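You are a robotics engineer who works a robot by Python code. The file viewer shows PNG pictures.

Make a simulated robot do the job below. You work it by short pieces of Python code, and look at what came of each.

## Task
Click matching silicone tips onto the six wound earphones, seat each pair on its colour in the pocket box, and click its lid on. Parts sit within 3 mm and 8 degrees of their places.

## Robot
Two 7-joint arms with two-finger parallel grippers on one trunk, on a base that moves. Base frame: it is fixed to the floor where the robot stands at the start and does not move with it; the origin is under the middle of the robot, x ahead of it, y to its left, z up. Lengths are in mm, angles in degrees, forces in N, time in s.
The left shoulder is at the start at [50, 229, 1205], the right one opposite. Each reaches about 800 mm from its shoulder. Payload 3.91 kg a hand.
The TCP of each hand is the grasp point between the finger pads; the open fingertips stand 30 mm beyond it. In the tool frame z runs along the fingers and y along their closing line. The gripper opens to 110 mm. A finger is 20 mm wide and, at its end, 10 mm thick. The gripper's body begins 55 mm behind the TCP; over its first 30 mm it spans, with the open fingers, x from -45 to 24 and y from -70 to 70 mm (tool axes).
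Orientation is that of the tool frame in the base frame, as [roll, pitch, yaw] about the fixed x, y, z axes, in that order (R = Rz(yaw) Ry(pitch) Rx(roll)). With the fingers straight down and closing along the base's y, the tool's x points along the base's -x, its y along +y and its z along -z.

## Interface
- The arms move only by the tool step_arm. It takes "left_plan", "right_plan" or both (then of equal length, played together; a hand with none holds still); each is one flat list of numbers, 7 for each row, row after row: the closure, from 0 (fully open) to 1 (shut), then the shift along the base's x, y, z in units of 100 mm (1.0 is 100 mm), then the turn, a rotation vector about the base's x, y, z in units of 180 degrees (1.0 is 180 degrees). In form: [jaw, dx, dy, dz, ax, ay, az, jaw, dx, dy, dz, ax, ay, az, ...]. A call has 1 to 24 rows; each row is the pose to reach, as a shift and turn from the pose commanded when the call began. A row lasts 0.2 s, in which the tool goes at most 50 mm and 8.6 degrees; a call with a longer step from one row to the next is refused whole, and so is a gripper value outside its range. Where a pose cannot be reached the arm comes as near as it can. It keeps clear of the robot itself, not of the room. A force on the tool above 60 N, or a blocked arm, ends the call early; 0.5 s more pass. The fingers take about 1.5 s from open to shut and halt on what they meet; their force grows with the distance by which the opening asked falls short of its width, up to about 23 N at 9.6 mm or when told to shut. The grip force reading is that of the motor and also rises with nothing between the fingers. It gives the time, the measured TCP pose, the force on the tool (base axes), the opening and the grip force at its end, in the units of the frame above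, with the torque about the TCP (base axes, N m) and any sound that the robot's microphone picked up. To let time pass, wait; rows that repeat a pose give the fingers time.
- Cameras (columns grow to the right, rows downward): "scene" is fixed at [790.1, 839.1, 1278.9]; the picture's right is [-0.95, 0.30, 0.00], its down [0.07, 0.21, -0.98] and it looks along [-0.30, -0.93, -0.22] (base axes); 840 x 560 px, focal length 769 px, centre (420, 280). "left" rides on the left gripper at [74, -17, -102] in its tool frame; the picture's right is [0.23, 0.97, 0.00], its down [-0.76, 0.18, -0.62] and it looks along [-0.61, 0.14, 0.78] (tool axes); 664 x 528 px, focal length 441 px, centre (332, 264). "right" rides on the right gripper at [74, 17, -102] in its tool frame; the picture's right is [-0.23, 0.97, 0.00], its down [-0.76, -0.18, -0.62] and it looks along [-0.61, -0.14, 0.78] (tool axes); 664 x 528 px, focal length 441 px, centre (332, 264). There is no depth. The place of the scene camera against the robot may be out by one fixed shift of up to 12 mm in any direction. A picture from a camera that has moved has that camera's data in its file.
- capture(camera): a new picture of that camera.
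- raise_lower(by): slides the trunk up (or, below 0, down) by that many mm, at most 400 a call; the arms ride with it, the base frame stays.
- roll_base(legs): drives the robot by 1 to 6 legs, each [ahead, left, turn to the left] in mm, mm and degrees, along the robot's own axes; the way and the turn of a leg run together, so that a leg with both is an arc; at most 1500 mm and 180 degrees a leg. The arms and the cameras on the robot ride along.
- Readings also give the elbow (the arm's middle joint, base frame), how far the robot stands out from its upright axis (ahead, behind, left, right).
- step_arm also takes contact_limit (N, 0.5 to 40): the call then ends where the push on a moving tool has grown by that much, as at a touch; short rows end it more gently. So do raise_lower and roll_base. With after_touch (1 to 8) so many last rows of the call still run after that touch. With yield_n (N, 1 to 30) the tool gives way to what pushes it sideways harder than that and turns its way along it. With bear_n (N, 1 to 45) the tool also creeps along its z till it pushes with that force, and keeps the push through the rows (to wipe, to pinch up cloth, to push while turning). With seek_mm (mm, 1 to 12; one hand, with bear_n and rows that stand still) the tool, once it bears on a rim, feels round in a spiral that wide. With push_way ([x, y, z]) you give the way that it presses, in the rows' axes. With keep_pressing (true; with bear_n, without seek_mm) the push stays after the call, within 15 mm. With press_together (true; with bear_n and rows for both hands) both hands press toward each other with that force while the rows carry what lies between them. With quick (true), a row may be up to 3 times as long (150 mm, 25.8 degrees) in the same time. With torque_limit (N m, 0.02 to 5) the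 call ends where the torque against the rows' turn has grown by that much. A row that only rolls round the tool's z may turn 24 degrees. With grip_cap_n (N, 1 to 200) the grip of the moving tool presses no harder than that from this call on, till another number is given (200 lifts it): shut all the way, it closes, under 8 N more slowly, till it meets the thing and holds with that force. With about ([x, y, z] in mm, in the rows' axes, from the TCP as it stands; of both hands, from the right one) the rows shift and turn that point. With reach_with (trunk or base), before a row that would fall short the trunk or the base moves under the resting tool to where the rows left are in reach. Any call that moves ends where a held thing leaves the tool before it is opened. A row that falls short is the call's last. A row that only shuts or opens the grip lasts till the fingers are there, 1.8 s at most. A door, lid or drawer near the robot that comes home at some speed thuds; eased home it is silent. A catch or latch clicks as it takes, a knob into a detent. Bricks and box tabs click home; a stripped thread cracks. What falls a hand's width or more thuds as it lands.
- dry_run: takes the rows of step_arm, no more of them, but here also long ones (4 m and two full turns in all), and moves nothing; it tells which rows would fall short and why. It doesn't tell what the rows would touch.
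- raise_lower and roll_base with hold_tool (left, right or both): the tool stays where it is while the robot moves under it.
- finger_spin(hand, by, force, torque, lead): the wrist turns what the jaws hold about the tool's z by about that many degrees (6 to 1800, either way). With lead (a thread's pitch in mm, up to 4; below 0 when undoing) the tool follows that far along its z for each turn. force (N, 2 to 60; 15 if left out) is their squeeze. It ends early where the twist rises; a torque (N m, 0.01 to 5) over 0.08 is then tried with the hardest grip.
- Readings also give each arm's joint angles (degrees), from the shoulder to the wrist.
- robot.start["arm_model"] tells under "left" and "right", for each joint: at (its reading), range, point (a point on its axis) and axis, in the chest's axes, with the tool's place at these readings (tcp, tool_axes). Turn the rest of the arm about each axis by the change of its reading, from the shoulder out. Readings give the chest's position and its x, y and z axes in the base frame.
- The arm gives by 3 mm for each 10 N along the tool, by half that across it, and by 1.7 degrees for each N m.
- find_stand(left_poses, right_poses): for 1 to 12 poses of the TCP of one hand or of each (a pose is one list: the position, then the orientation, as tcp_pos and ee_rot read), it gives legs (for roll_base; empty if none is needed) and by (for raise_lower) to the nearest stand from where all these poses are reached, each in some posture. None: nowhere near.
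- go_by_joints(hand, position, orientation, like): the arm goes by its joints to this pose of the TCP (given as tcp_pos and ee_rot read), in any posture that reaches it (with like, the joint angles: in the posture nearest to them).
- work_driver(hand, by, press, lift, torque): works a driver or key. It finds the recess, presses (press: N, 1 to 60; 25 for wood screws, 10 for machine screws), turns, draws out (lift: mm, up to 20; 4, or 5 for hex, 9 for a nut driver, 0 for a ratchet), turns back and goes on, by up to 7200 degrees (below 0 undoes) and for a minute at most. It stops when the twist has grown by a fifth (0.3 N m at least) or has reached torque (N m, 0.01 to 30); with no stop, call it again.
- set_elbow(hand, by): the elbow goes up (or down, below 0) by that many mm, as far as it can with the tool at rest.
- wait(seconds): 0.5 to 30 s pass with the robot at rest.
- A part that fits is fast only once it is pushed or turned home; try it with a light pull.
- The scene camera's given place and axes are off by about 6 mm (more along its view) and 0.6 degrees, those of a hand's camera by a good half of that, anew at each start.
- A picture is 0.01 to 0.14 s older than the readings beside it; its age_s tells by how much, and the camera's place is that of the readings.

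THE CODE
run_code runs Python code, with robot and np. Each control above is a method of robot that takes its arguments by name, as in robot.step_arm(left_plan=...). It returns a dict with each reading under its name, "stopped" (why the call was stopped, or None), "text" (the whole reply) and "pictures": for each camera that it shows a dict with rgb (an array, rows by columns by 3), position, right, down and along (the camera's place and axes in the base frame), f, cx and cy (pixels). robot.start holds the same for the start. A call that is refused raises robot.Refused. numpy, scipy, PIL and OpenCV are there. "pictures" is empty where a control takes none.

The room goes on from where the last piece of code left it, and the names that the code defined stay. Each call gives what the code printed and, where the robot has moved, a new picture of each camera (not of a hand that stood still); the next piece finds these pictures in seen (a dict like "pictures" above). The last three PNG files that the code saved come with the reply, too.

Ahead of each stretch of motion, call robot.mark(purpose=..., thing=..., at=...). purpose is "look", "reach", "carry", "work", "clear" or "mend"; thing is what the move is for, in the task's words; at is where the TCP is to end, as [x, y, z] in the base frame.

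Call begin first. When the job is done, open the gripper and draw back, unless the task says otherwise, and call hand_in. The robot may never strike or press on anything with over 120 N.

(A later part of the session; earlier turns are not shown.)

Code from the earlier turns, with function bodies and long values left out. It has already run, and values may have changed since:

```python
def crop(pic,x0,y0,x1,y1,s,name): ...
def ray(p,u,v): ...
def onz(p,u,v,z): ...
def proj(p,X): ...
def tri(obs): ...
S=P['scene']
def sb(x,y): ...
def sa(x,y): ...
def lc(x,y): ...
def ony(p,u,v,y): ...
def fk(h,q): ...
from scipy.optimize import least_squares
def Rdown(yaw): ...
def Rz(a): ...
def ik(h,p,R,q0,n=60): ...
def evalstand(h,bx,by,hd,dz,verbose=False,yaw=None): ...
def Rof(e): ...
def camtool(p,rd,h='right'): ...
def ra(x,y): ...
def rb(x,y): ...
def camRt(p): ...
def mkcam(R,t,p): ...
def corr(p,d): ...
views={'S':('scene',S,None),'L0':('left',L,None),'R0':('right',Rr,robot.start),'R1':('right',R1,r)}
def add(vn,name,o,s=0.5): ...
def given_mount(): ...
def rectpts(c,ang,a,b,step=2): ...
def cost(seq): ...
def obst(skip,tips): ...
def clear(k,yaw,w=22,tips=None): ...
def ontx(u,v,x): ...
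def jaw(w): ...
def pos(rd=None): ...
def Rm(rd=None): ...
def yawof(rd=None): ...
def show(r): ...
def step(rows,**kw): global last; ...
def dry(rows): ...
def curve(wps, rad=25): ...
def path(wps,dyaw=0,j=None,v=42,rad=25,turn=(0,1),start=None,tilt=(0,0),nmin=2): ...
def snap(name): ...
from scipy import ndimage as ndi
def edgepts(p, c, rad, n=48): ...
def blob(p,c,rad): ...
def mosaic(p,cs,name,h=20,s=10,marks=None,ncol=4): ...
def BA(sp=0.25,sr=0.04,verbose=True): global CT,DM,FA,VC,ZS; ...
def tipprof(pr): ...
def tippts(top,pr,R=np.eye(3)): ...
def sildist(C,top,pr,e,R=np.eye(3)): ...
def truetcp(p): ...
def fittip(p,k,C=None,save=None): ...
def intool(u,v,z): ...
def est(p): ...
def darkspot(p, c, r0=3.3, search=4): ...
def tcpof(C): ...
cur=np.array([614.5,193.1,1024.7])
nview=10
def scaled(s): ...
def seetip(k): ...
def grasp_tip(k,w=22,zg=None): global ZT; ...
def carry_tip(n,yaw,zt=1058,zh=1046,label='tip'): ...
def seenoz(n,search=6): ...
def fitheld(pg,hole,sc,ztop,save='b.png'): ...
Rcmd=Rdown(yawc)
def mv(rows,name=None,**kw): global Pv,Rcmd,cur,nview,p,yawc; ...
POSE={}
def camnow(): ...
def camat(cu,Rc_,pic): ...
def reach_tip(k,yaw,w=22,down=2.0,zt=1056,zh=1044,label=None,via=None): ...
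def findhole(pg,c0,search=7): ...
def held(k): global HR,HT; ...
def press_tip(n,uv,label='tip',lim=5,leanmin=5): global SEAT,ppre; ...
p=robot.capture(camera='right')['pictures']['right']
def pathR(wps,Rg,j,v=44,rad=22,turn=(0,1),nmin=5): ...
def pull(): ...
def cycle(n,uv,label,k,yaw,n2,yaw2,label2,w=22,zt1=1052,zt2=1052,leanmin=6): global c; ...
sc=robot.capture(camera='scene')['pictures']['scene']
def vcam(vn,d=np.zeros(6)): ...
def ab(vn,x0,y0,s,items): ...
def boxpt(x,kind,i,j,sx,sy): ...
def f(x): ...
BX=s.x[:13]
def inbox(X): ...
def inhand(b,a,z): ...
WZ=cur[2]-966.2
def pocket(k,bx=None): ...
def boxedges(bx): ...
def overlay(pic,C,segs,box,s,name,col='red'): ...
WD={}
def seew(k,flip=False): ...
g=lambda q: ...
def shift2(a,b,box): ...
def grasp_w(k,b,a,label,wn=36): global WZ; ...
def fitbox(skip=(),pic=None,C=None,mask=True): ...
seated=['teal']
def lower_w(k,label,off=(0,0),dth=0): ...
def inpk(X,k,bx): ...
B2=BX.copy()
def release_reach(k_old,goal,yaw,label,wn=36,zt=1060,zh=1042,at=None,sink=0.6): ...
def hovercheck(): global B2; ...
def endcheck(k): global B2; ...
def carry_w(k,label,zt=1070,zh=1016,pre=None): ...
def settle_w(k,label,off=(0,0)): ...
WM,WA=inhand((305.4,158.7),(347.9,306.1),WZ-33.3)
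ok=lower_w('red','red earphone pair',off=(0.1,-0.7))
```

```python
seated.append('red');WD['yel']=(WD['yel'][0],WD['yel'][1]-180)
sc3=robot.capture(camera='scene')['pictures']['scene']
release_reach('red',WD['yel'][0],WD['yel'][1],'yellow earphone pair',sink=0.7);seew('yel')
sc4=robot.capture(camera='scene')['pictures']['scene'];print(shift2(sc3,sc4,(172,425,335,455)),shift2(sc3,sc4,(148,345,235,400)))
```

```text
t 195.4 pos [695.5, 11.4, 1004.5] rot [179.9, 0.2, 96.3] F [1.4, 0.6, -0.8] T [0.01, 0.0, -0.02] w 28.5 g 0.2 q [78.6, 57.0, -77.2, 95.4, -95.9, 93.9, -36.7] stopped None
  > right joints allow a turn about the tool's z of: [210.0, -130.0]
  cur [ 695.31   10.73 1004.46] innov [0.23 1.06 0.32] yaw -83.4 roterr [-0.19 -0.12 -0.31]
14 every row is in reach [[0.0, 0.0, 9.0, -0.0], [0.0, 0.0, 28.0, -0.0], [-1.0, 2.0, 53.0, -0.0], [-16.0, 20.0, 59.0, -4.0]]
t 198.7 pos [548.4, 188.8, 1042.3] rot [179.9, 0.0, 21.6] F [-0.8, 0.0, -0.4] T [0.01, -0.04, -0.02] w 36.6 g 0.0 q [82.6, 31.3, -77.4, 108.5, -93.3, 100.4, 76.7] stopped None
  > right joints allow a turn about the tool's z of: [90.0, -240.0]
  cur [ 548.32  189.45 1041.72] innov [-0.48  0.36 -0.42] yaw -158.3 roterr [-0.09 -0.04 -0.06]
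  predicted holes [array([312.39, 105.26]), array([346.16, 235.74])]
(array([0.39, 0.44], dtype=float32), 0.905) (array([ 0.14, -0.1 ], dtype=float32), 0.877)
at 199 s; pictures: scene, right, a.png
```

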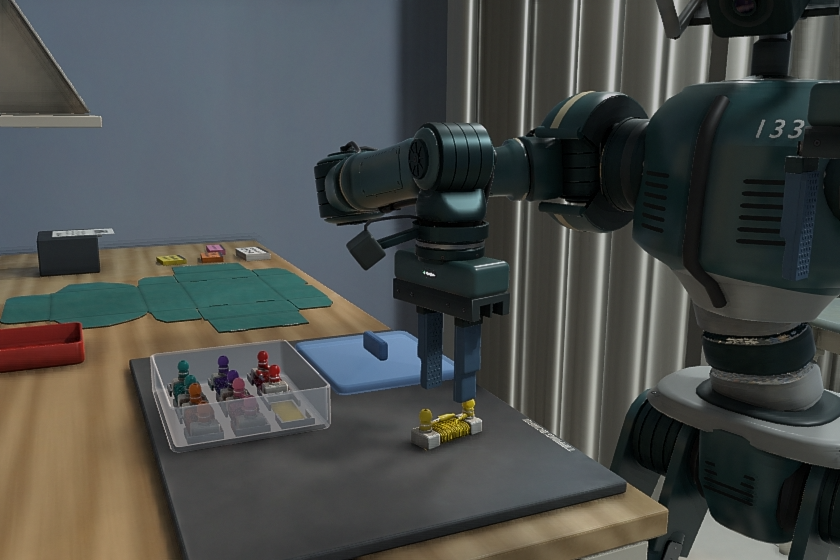

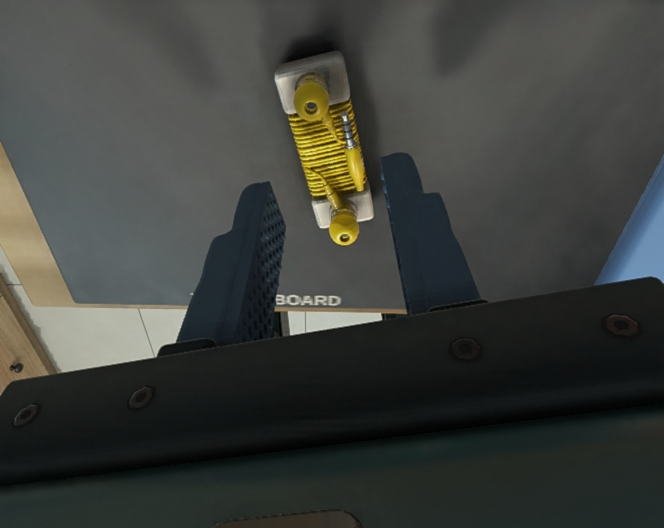

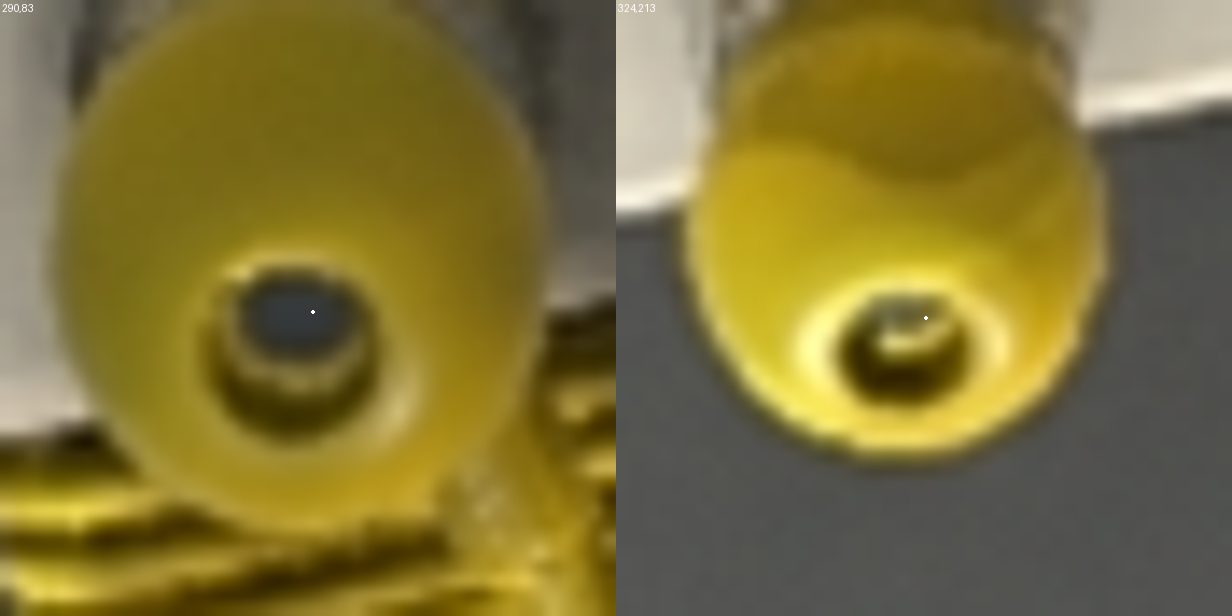

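```python
grasp_w('yel',(290+291/14,83+355/14),(324+288/14,213+350/14),'yellow earphone pair')
WM=np.array([-0.1,0,0]);WA=0;BX[:2]+=[-0.6,0.3]
carry_w('yel','yellow earphone pair',pre=(0.15,0.78))
seated_=seated;seated=[]  # the seated pockets' walls also help the fit
hovercheck();print(fitbox(seated_));seated=seated_
```

```text
winder [547.49 189.64 999.5 ] -158.42409479484382 54.07809509753392
t 200.6 pos [548.0, 188.2, 1001.8] rot [180.0, 0.1, 21.6] F [-0.5, 1.4, -0.7] T [0.01, -0.02, 0.03] w 24.7 g 12.6 q [78.6, 31.6, -80.2, 108.5, -98.0, 96.8, 76.1] stopped None
  > right joints allow a turn about the tool's z of: [100.0, -240.0]
  cur [ 547.74  189.2  1001.52] innov [ 0.55 -0.96  1.14] yaw -158.4 roterr [-0.04  0.09  0.02]
18 every row is in reach [[-24.0, 17.0, 1070.0, 68.0], [-9.0, 6.0, 1069.0, 75.0], [-0.0, 0.0, 1056.0, 75.0], [0.0, 0.0, 1040.0, 75.0], [0.0, 0.0, 1028.0, 75.0], [0.0, 0.0, 1020.0, 75.0], [0.0, 0.0, 1016.0, 75.0]]
t 204.5 pos [685.7, 93.9, 1015.1] rot [-180.0, -0.1, 96.6] F [-0.1, 0.3, -0.8] T [0.03, -0.04, 0.0] w 24.5 g 13.5 q [83.0, 44.8, -80.3, 91.6, -94.8, 94.8, -28.3] stopped None
  > right joints allow a turn about the tool's z of: [200.0, -140.0]
  cur [ 685.2    93.26 1015.41] innov [ 0.4   0.45 -1.02] yaw -83.5 roterr [0.1  0.01 0.1 ]
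  box shift [ 0.86 -0.48 -0.08] score 0.282 n 748
  box shift [ 1.26 -0.35  0.06] score 0.403 n 77
[ 1.26 -0.35  0.06]
at 205 s; pictures: scene, right, b.png, a.png
```

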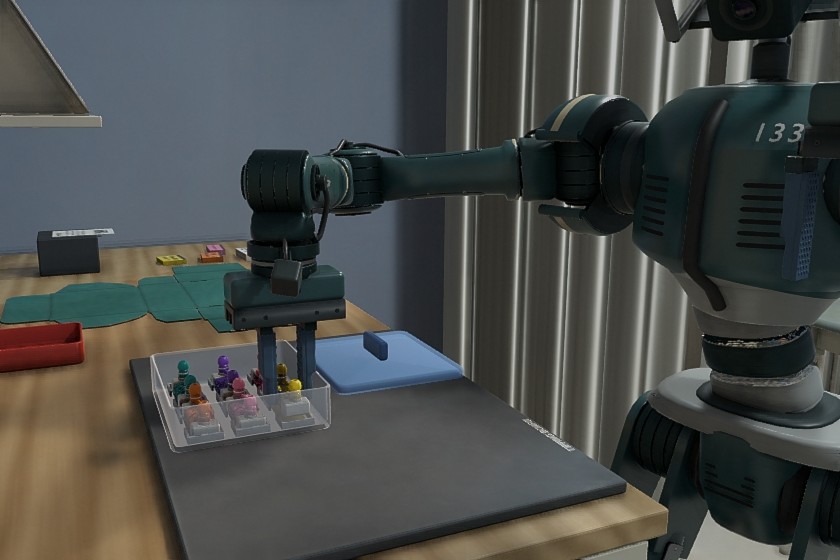

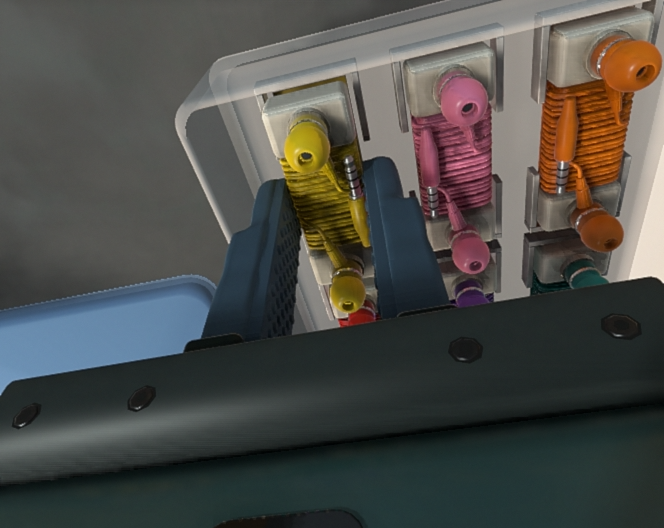

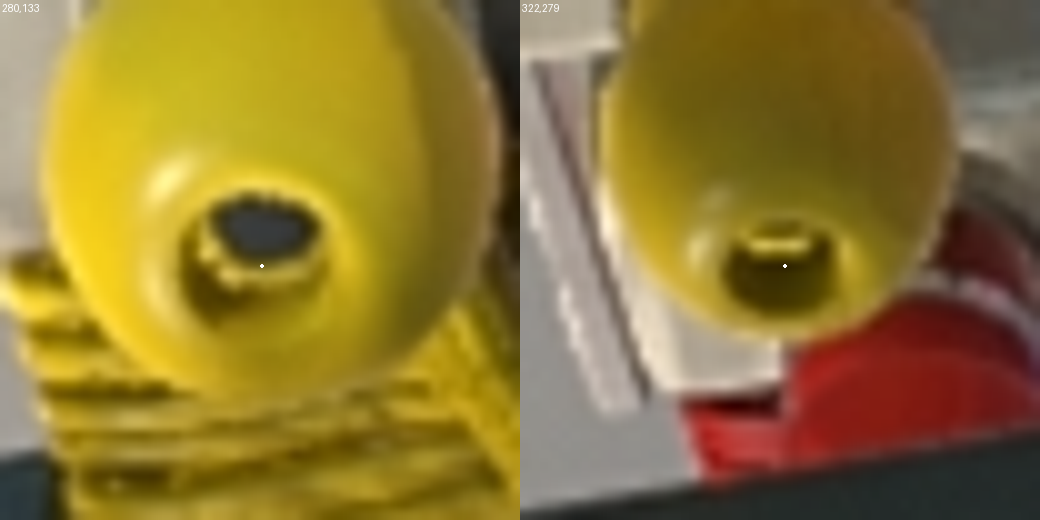

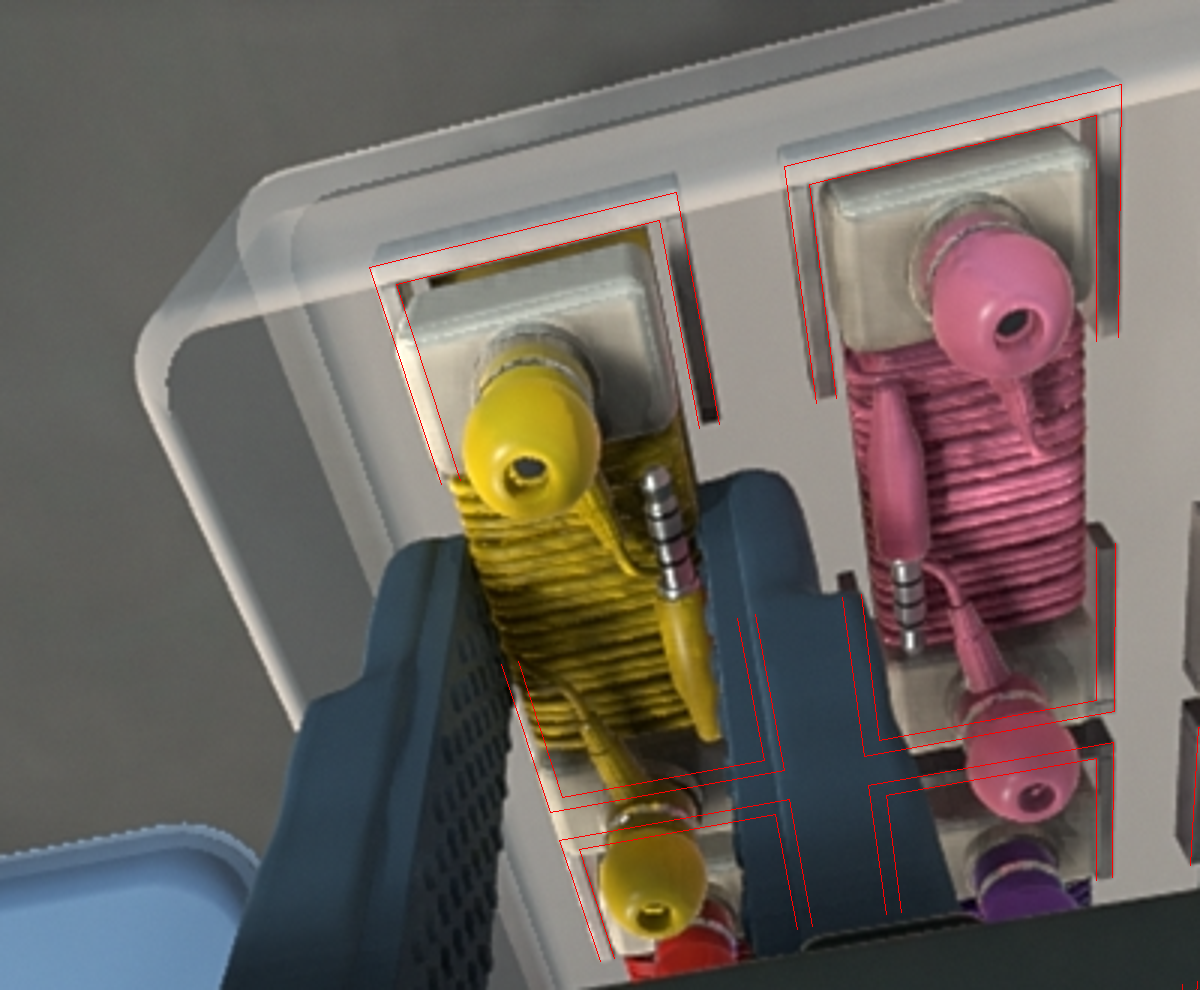

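```python
WM,WA=inhand((305.7,159.0),(347.9,305.8),WZ-33.3);BX[:2]+=[1.0,-0.43];print(inpk(cur+Rcmd@np.r_[WM[:2],0],'yel',BX))
ok=lower_w('yel','yellow earphone pair',off=(0.0,-0.5));print(ok);endcheck('yel')
```

```text
in hand: mid [ 0.07 -0.15] angle 0.14 span 54.26
[-0.43  0.94]
  shift [ 0.59 -1.38  0.  ] [-0.    0.    0.14] to floor 11.1
t 206.6 pos [686.3, 91.6, 1004.8] rot [179.9, -0.1, 96.7] F [0.3, 0.5, -0.2] T [-0.01, -0.03, -0.05] w 24.5 g 13.0 q [82.0, 45.0, -80.6, 91.5, -95.5, 93.8, -28.7] stopped stopped in row 8 (right hand): the force on the tool changed by as much as was asked; the commanded pose now lies on the row's line, as far along as the tool got
  > right joints allow a turn about the tool's z of: [200.0, -140.0]
  > stopped in row 8 (right hand): the force on the tool changed by as much as was asked; the commanded pose now lies on the row's line, as far along as the tool got
  cur [ 685.88   92.13 1005.29] innov [0.15 0.3  5.19] yaw -83.4 roterr [ 0.11 -0.09  0.06]
  winder bottom at 969.97
True
  box shift [-0.07 -2.   -0.13] score 0.482 n 56
  in pocket [0.32 1.62]
at 207 s; pictures: scene, right, a.png
```

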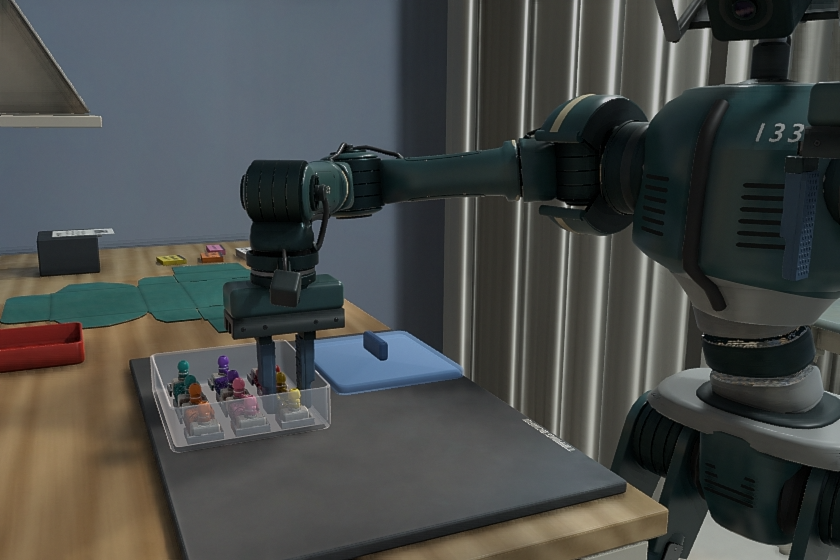

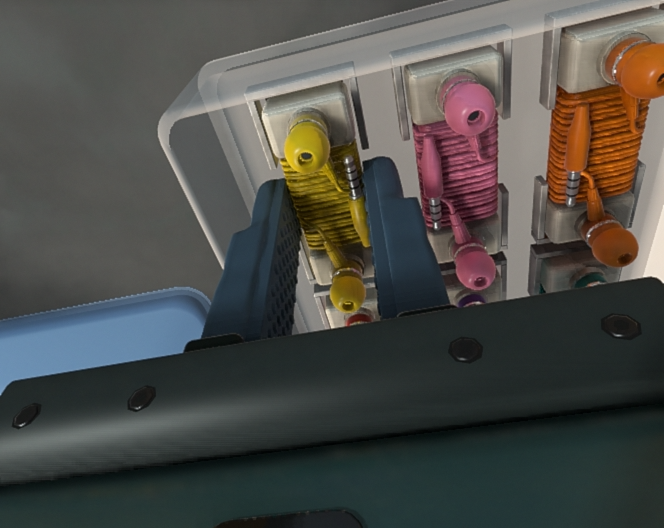

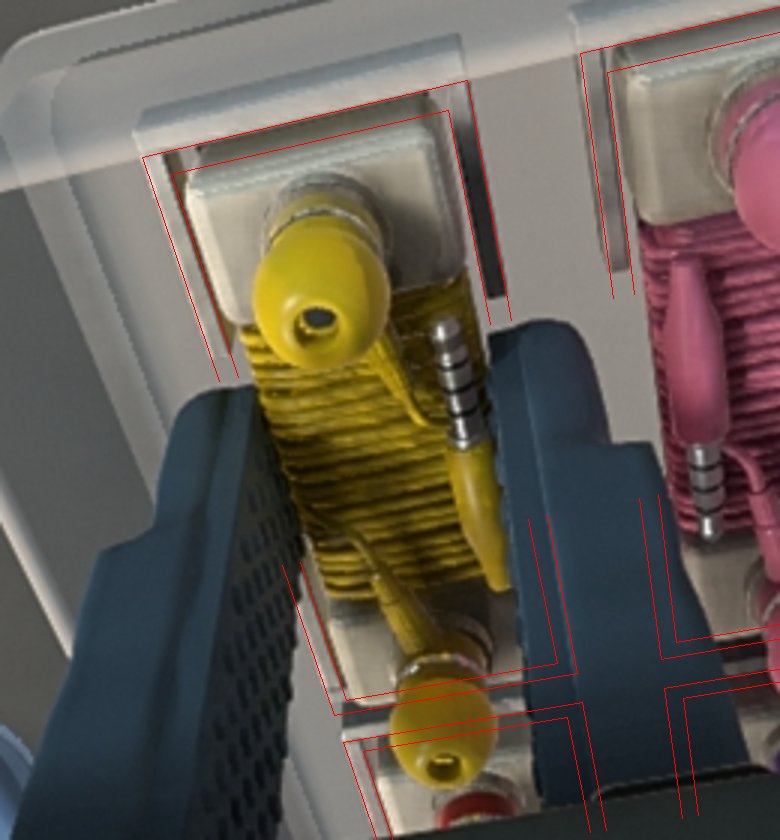

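```python
seated.append('yel')
C0=VC['R0'];CS=VC['S']
def r0(x,y): return (C0,250+x/4,70+y/4)
def s7(x,y): return (CS,280+x/7,310+y/7)
print('handle top ends',tri([r0(487,655),s7(612,152)]),tri([r0(728,585),s7(725,228)]))
print('handle foot',onz(*r0(470,592),976),onz(*r0(712,518),976),onz(*s7(722,352),976))
for nm,pts in dict(near=[(200,342),(500,230),(850,102)],far=[(420,884),(700,800),(980,722)],right=[(130,480),(220,670),(300,840)],left=[(965,170),(1025,640)]).items():
    for z in (966.5,969,974): print(nm,z,[ (Rz(-6.8)@(onz(*r0(*q),z)-[558,-46,0]))[:2].round(1).tolist() for q in pts])
crop(views['R27'][1],60,130,520,380,3,'a.png');crop(views['R48'][1],0,60,400,380,3,'b.png');crop(views['R22'][1],0,0,260,220,4,'c.png')
```

```text
handle top ends (array([560.93, -76.39, 998.76]), [array([ 0. , -0.2]), array([-0.1, -0.1])]) (array([554.42, -22.75, 999.37]), [array([ 0.1, -0.2]), array([-0.1, -0.1])])
handle foot [558.77 -78.27 976.  ] [551.96 -21.91 976.  ] [554.09 -25.54 976.  ]
near 966.5 [[-77.8, -69.1], [-79.4, -1.6], [-80.6, 70.7]]
near 969 [[-78.8, -68.6], [-80.4, -1.5], [-81.6, 70.3]]
near 974 [[-80.8, -67.4], [-82.4, -1.3], [-83.6, 69.4]]
far 966.5 [[87.8, -73.5], [85.0, 4.1], [84.3, 75.9]]
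far 969 [[85.6, -72.9], [82.8, 4.2], [82.1, 75.4]]
far 974 [[81.2, -71.7], [78.4, 4.3], [77.8, 74.5]]
right 966.5 [[-52.3, -96.9], [3.5, -97.6], [61.8, -98.4]]
right 969 [[-53.5, -96.1], [1.9, -96.8], [59.8, -97.7]]
right 974 [[-55.9, -94.6], [-1.3, -95.3], [55.8, -96.1]]
left 966.5 [[-59.1, 90.3], [62.7, 89.2]]
left 969 [[-60.2, 89.7], [60.6, 88.7]]
left 974 [[-62.6, 88.6], [56.6, 87.6]]
at 207 s; pictures: a.png, b.png, c.png
```

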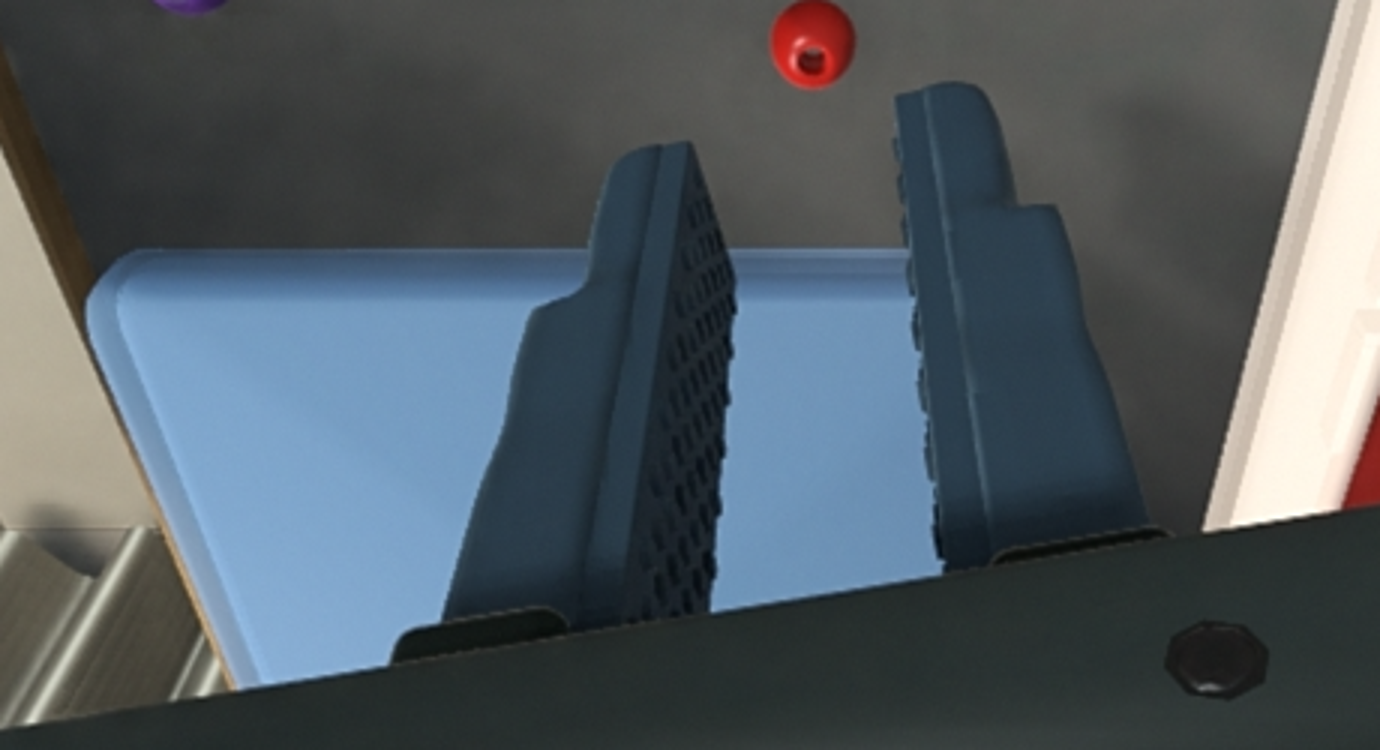

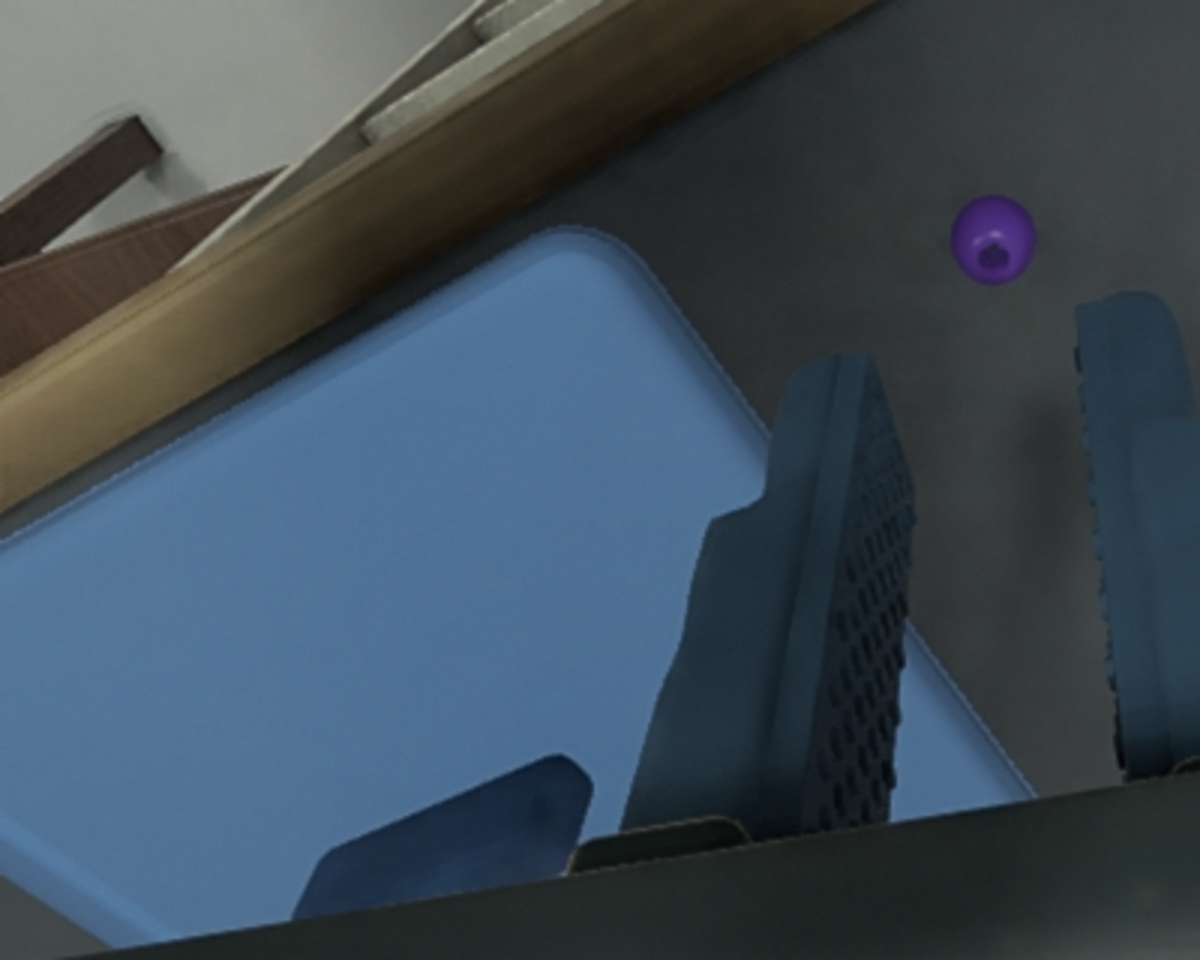

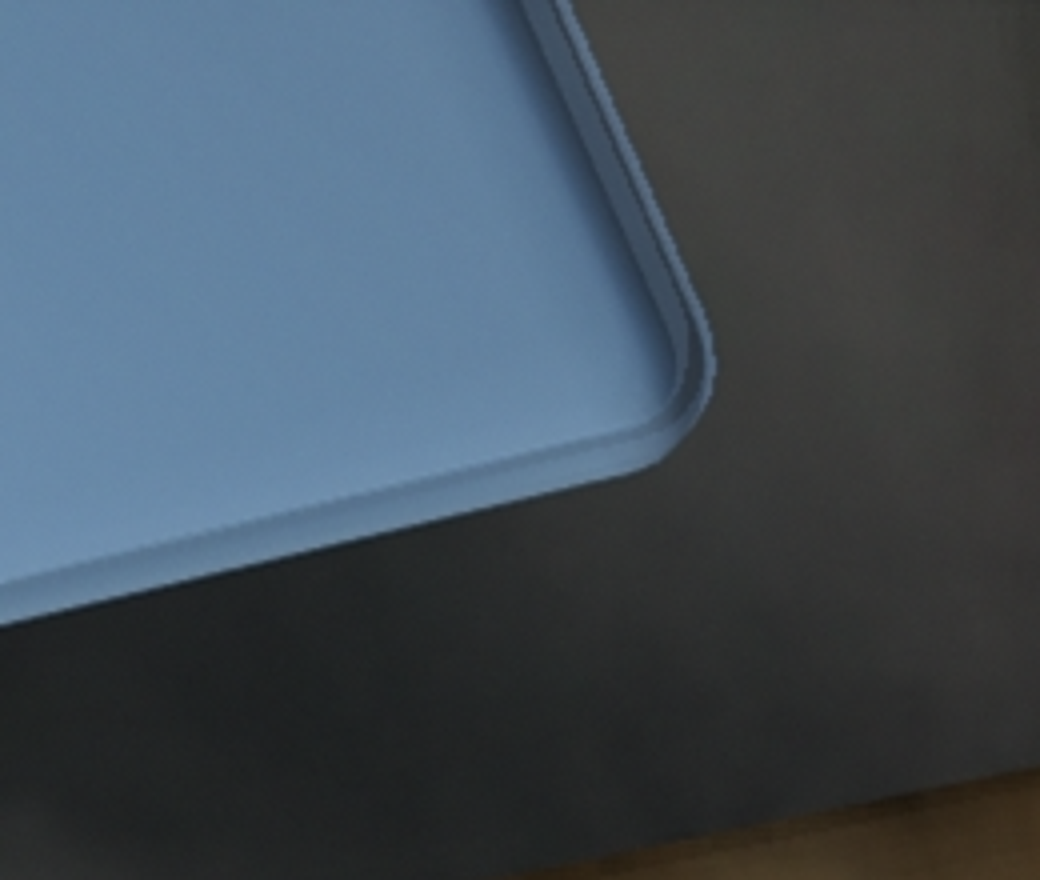

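```python
POSE['R14']=(np.array([706.77,-100.62,1046.62]),Rdown(-70))
def lidpts(C,pic,L0,mask=True):
    im=pic['rgb'].astype(float);bl=ndi.gaussian_filter((im[...,2]-im[...,0])/(im.mean(2)+20),.5);lum=im.mean(2)
    out=[];R=Rz(L0[2]);cl=R.T@(C['position']-[L0[0],L0[1],0])
    for ax,sg in ((0,1),(0,-1),(1,1),(1,-1)):
        h=L0[3+ax];top=cl[ax]*sg<h-3;z=L0[5] if top else 966.3
        for t in np.arange(-L0[4-ax]+16,L0[4-ax]-15,5):
            l=np.zeros(3);l[ax]=sg*h;l[1-ax]=t;l[2]=z;n=np.zeros(3);n[ax]=sg;tg=np.zeros(3);tg[1-ax]=1
            X=R@l+[L0[0],L0[1],0]
            if (X-C['position'])@C['along']<30: continue
            q=proj(C,X);tt=proj(C,X+R@tg)-q;tt/=np.linalg.norm(tt);nn=np.array([-tt[1],tt[0]]);nn*=np.sign(nn@(proj(C,X+R@n)-q))
            if not(12<q[0]<652 and 12<q[1]<385-q[0]*.165-16): continue
            if mask and 170<q[0]<480 and q[1]>140: continue
            s=np.arange(-10,10,.2);pr=ndi.map_coordinates(bl,[q[1]-.5+s*nn[1],q[0]-.5+s*nn[0]],order=1)
            if pr[:10].mean()<.25 or pr[-10:].mean()>.15: continue
            th=(pr[:25].mean()*.6+pr[-10:].mean()*.4)*0+pr[-10:].mean()+0.15;i=np.where(pr>th)[0][-1]
            out.append((ax,sg,top,q+s[i]*nn))
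    return out
L0=np.array([557.7,-49.6,6.9,79.5,93,975.])
lv=[v for v,(cu,Rc_) in POSE.items() if cu[2]>1012]
LP={}
for v in lv:
    o=lidpts(vcam(v),views[v][1],L0)
    if len(o)>=6: LP[v]=o
print({v:(len(o),sorted({(a,s,bool(t)) for a,s,t,_ in o})) for v,o in LP.items()})
def f(x):
    out=[]
    for n,(v,o) in enumerate(LP.items()):
        C=vcam(v,x[6+6*n:12+6*n])
        for ax,sg,top,q in o: out.append(((Rz(-x[2])@(onz(C,*q,x[5] if top else 966.3)-[x[0],x[1],0]))[ax]-sg*x[3+ax])/.25)
    return np.r_[out,(x[6:].reshape(-1,6)/[.5,.5,.5,.08,.08,.08]).ravel()]
s=least_squares(f,np.r_[L0,np.zeros(6*len(LP))],loss='soft_l1',f_scale=2,max_nfev=12,x_scale='jac');LD=s.x[:6];print(LD,np.sqrt(np.median(s.fun**2)))
```

```text
{'R15': (25, [(0, 1, False), (1, -1, True)]), 'R16': (23, [(0, 1, False), (1, -1, True)]), 'R17': (23, [(0, 1, False), (1, -1, True)]), 'R18': (24, [(0, 1, False), (1, -1, True)]), 'R19': (23, [(0, 1, False), (1, -1, True)]), 'R20': (20, [(0, -1, True), (1, 1, False)]), 'R22': (17, [(0, 1, False), (1, -1, True)]), 'R23': (16, [(0, 1, False), (1, -1, True)]), 'R24': (15, [(0, 1, False), (1, -1, True)]), 'R25': (15, [(0, 1, False), (1, -1, True)]), 'R26': (15, [(0, 1, False), (1, -1, True)]), 'R27': (19, [(0, -1, True), (1, 1, False)]), 'R29': (8, [(1, 1, False)]), 'R43': (26, [(0, 1, True), (1, 1, False)]), 'R44': (14, [(0, 1, True), (1, 1, False)]), 'R45': (9, [(1, 1, False)]), 'R46': (9, [(1, 1, False)]), 'R47': (9, [(1, 1, False)]), 'R48': (21, [(0, -1, False), (1, -1, True)]), 'R76': (23, [(0, 1, False), (1, -1, True)]), 'R78': (12, [(0, 1, False), (1, 1, False)]), 'R79': (8, [(1, 1, False)]), 'R80': (8, [(1, 1, False)]), 'R81': (8, [(1, 1, False)]), 'R82': (8, [(1, 1, False)]), 'R103': (29, [(0, 1, False), (1, -1, True)]), 'R105': (8, [(1, 1, False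)]), 'R110': (20, [(0, 1, False)]), 'R111': (16, [(0, 1, False)]), 'R115': (7, [(1, 1, False)]), 'R117': (9, [(0, 1, False), (1, 1, False)]), 'R120': (11, [(1, 1, False)]), 'R122': (16, [(1, 1, False)]), 'R14': (23, [(0, 1, False), (1, -1, True)])}
[557.45 -49.83   6.69  79.32  93.   975.22] 0.2241924442774255
at 207 s; pictures: none, as the robot has not moved
```

```python
print(BX[:3]);sc4=robot.capture(camera='scene')['pictures']['scene']
release_reach('yel',LD[:2],LD[2]-90,'lid',wn=26,zh=1046,at=[float(LD[0]),float(LD[1]),1009.],sink=0.7)
sc5=robot.capture(camera='scene')['pictures']['scene']
crop(p,230,30,430,300,4.5,'a.png');crop(sc5,140,325,345,460,7,'b.png')
```

```text
[733.92  56.83   6.5 ]
t 207.1 pos [686.3, 91.2, 1005.0] rot [179.9, -0.1, 96.7] F [0.1, -0.6, -0.2] T [-0.02, 0.02, -0.01] w 28.5 g 0.1 q [81.9, 45.0, -80.7, 91.4, -95.6, 93.7, -28.7] stopped None
  > right joints allow a turn about the tool's z of: [200.0, -140.0]
  cur [ 686.44   91.74 1004.5 ] innov [-0.35 -1.01 -0.17] yaw -83.4 roterr [ 0.11 -0.09  0.06]
10 every row is in reach [[0.0, 0.0, 13.0, 0.0], [0.0, 0.0, 41.0, 0.0], [-12.0, -14.0, 59.0, 0.0], [-33.0, -36.0, 58.0, 0.0]]
t 209.5 pos [557.9, -50.3, 1044.3] rot [179.8, -0.1, 96.7] F [0.4, 0.4, -1.0] T [0.0, 0.01, 0.0] w 25.3 g 0.0 q [80.7, 79.9, -73.9, 129.8, -86.9, 96.2, -24.7] stopped None
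  > right joints allow a turn about the tool's z of: [190.0, -140.0]
  cur [ 557.37  -49.83 1045.07] innov [-0.13  0.   -1.46] yaw -83.3 roterr [ 0.12 -0.19  0.01]
at 210 s; pictures: scene, right, a.png, b.png
```

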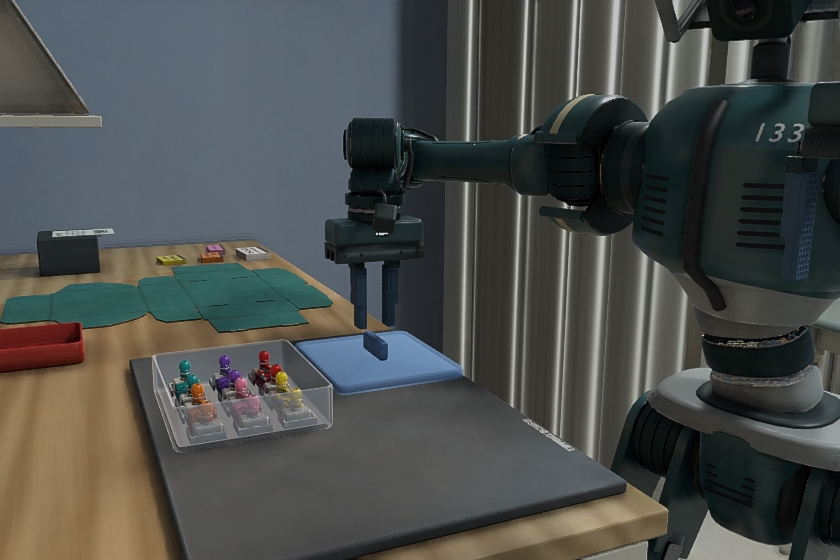

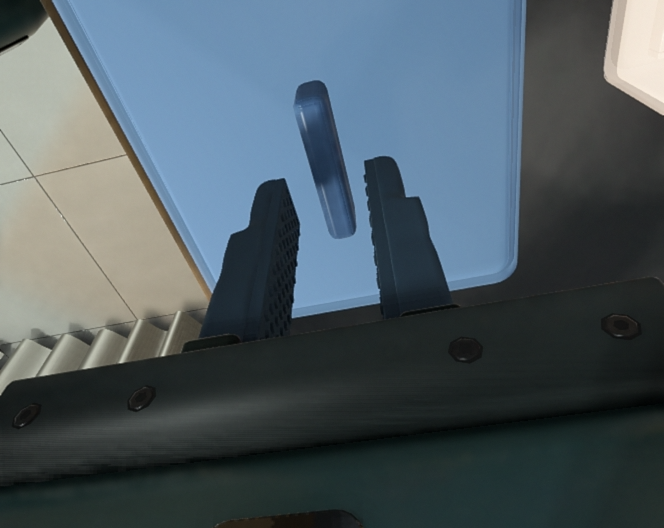

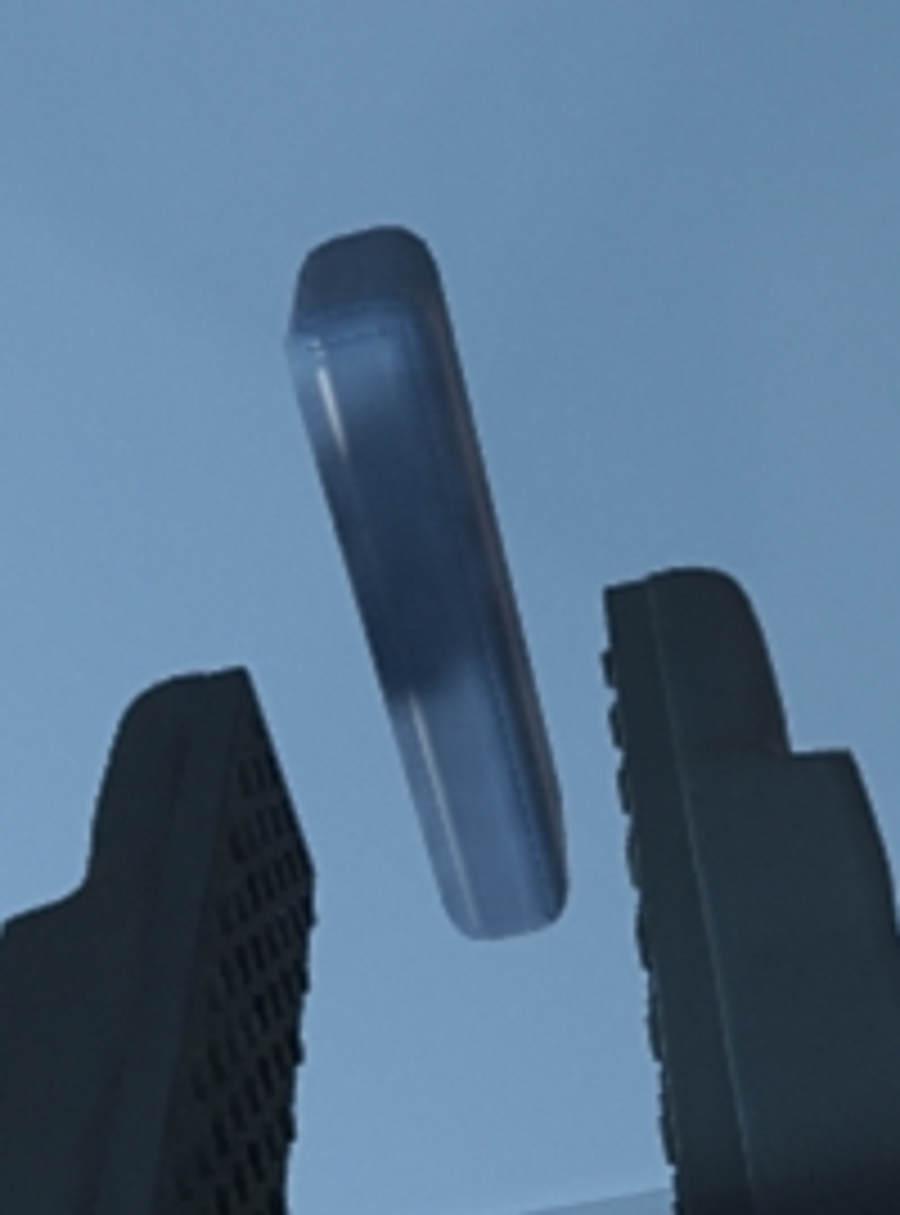

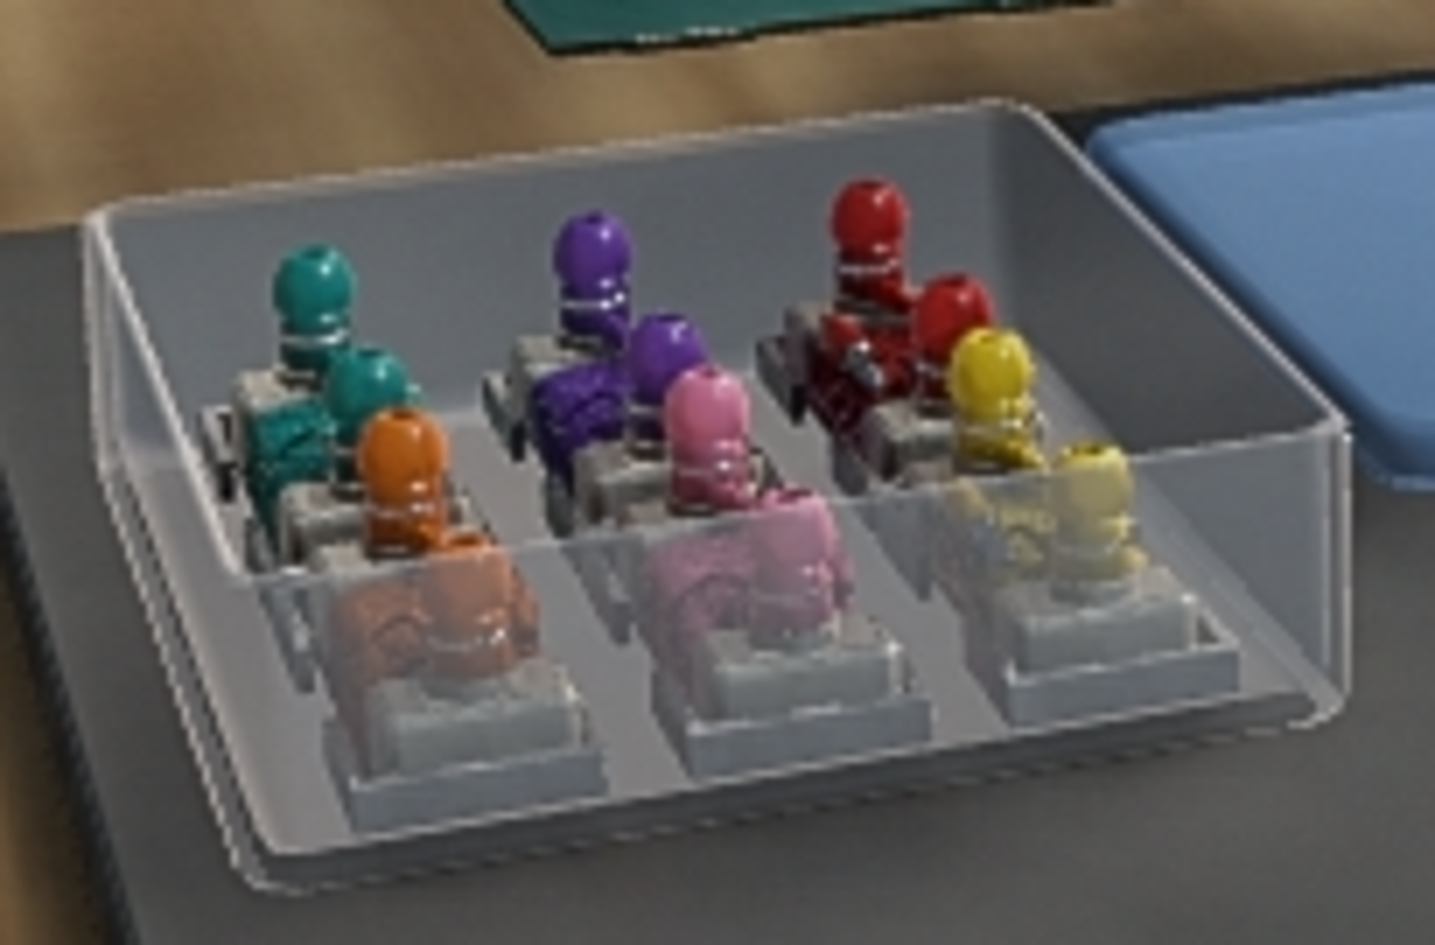

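```python
CS=VC['S'];B0=np.array([731.85,56.01,6.76])
def rimfit(pic,B,show=None):
    lum=ndi.gaussian_filter(pic['rgb'].astype(float).mean(2),.4);obs_=[];marks=[]
    hs=(75.3,88.8)
    for ax,sg,z in ((0,1,1007.3),(0,-1,1007.3),(1,1,1007.3),(1,-1,1007.3)):
        for t in np.arange(-hs[1-ax]+14,hs[1-ax]-13,2):
            l=np.zeros(3);l[ax]=sg*hs[ax];l[1-ax]=t;l[2]=z;tg=np.zeros(3);tg[1-ax]=1
            W=lambda b,l:Rz(b[2])@l+[b[0],b[1],0]
            q=proj(CS,W(B,l));tt=proj(CS,W(B,l+tg))-q;tt/=np.linalg.norm(tt);nn=np.array([-tt[1],tt[0]])
            s=np.arange(-4,4.01,.1);pr=np.mean([ndi.map_coordinates(lum,[q[1]-.5+s*nn[1]+k*tt[1],q[0]-.5+s*nn[0]+k*tt[0]],order=1) for k in (-2,-1,0,1,2)],0)
            g=np.gradient(ndi.gaussian_filter1d(pr,3));obs_.append((ax,sg,t,l,q,nn,g,s))
    return obs_
# match the gradient profiles across the rim between the two pictures
def reldelta(picA,BA_,picB,BB):
    oa,ob=rimfit(picA,BA_),rimfit(picB,BB);rows=[]
    for a,b in zip(oa,ob):
        ga,gb=a[6],b[6];sh=np.arange(-20,21);cc=[np.dot(ga[20:-20],gb[20+k:len(gb)-20+k])/np.linalg.norm(ga[20:-20])/np.linalg.norm(gb[20+k:len(gb)-20+k]) for k in sh]
        if max(cc)>.9: rows.append((b,sh[np.argmax(cc)]*.1))
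    def f(x): return [((proj(CS,Rz(BB[2]+x[2])@b[3]+[BB[0]+x[0],BB[1]+x[1],0])-b[4])@b[5]-d) for b,d in rows]
    s=least_squares(f,[0,0,0.],loss='soft_l1',f_scale=.1);print(len(rows),{(a,g):sum(1 for b,_ in rows if b[:2]==(a,g)) for a in (0,1) for g in (1,-1)},np.median(np.abs(s.fun)));return BB+s.x
Bn=reldelta(sc,B0,sc5,B0+[0.5,0.5,0]);Bn=reldelta(sc,B0,sc5,Bn);print('now',Bn)
print('before last release',reldelta(sc,B0,sc4,BX[:3].copy()),BX[:3])
o=lidpts(camnow(),p,LD);C=camnow()
s=least_squares(lambda x:[(Rz(-x[2])@(onz(C,*q,LD[5] if top else 966.3)-[x[0],x[1],0]))[ax]-sg*LD[3+ax] for ax,sg,top,q in o],LD[:3],loss='soft_l1',f_scale=.3);print('lid',s.x,len(o),{(a,g,bool(t)) for a,g,t,_ in o},np.median(np.abs(s.fun)))
for uv,z in (((230+350/4.5,30+234/4.5),977),((230+510/4.5,30+936/4.5),998.3)): print(Rz(-LD[2])@(onz(C,*uv,z)-[LD[0],LD[1],0]))
```

```text
218 {(0, 1): 76, (0, -1): 76, (1, 1): 23, (1, -1): 43} 0.039958223582922975
217 {(0, 1): 76, (0, -1): 76, (1, 1): 22, (1, -1): 43} 0.008133571233972623
now [732.38  56.75   6.82]
171 {(0, 1): 76, (0, -1): 42, (1, 1): 19, (1, -1): 34} 0.056924517768190214
before last release [734.32  56.7    6.48] [733.92  56.83   6.5 ]
lid [555.99 -52.09   7.25] 40 {(1, -1, True), (0, -1, True), (0, 1, True)} 0.11995417641373507
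[ -2.3   27.66 977.  ]
[ -1.67 -30.79 998.3 ]
at 210 s; pictures: none, as the robot has not moved
```

```python
print(shift2(S,sc5,(340,335,470,400)),shift2(S,sc5,(358,333,395,365)))
for nm,C in (('cmd',camnow()),('meas',vcam('R%d'%nview)),('given',corr(p,DM['right']))):
    s=least_squares(lambda x:[(Rz(-x[2])@(onz(C,*q,LD[5] if top else 966.3)-[x[0],x[1],0]))[ax]-sg*LD[3+ax] for ax,sg,top,q in o],LD[:3],loss='soft_l1',f_scale=.3);print(nm,s.x)
def lidsegs(L_,zb):
    out=[]
    for z in (zb,zb+9):
        P4=[Rz(L_[2])@[sx*LD[3],sy*LD[4],z]+[L_[0],L_[1],0] for sx,sy in ((1,1),(1,-1),(-1,-1),(-1,1))]
        for i in range(4): out+=[(P4[i]+(P4[(i+1)%4]-P4[i])*t,P4[i]+(P4[(i+1)%4]-P4[i])*(t+.1)) for t in np.arange(0,1,.1)]
    for z in (zb+10.5,zb+33):
        P4=[Rz(L_[2])@[sx*5,sy*30,z]+[L_[0],L_[1],0] for sx,sy in ((1,1),(1,-1),(-1,-1),(-1,1))]
        out+=[(P4[i],P4[(i+1)%4]) for i in range(4)]
    return out
overlay(p,vcam('R%d'%nview),lidsegs(LD,966.3),(30,0,560,340),3,'a.png')
overlay(sc5,CS,lidsegs(LD,966.3),(290,320,470,400),8,'b.png')
```

```text
(array([ 0.1 , -0.26], dtype=float32), 0.942) (array([ 0.36, -0.44], dtype=float32), 0.919)
cmd [555.99 -52.09   7.25]
meas [556.34 -51.88   7.12]
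given [555.42 -50.83   6.91]
at 210 s; pictures: a.png, b.png
```

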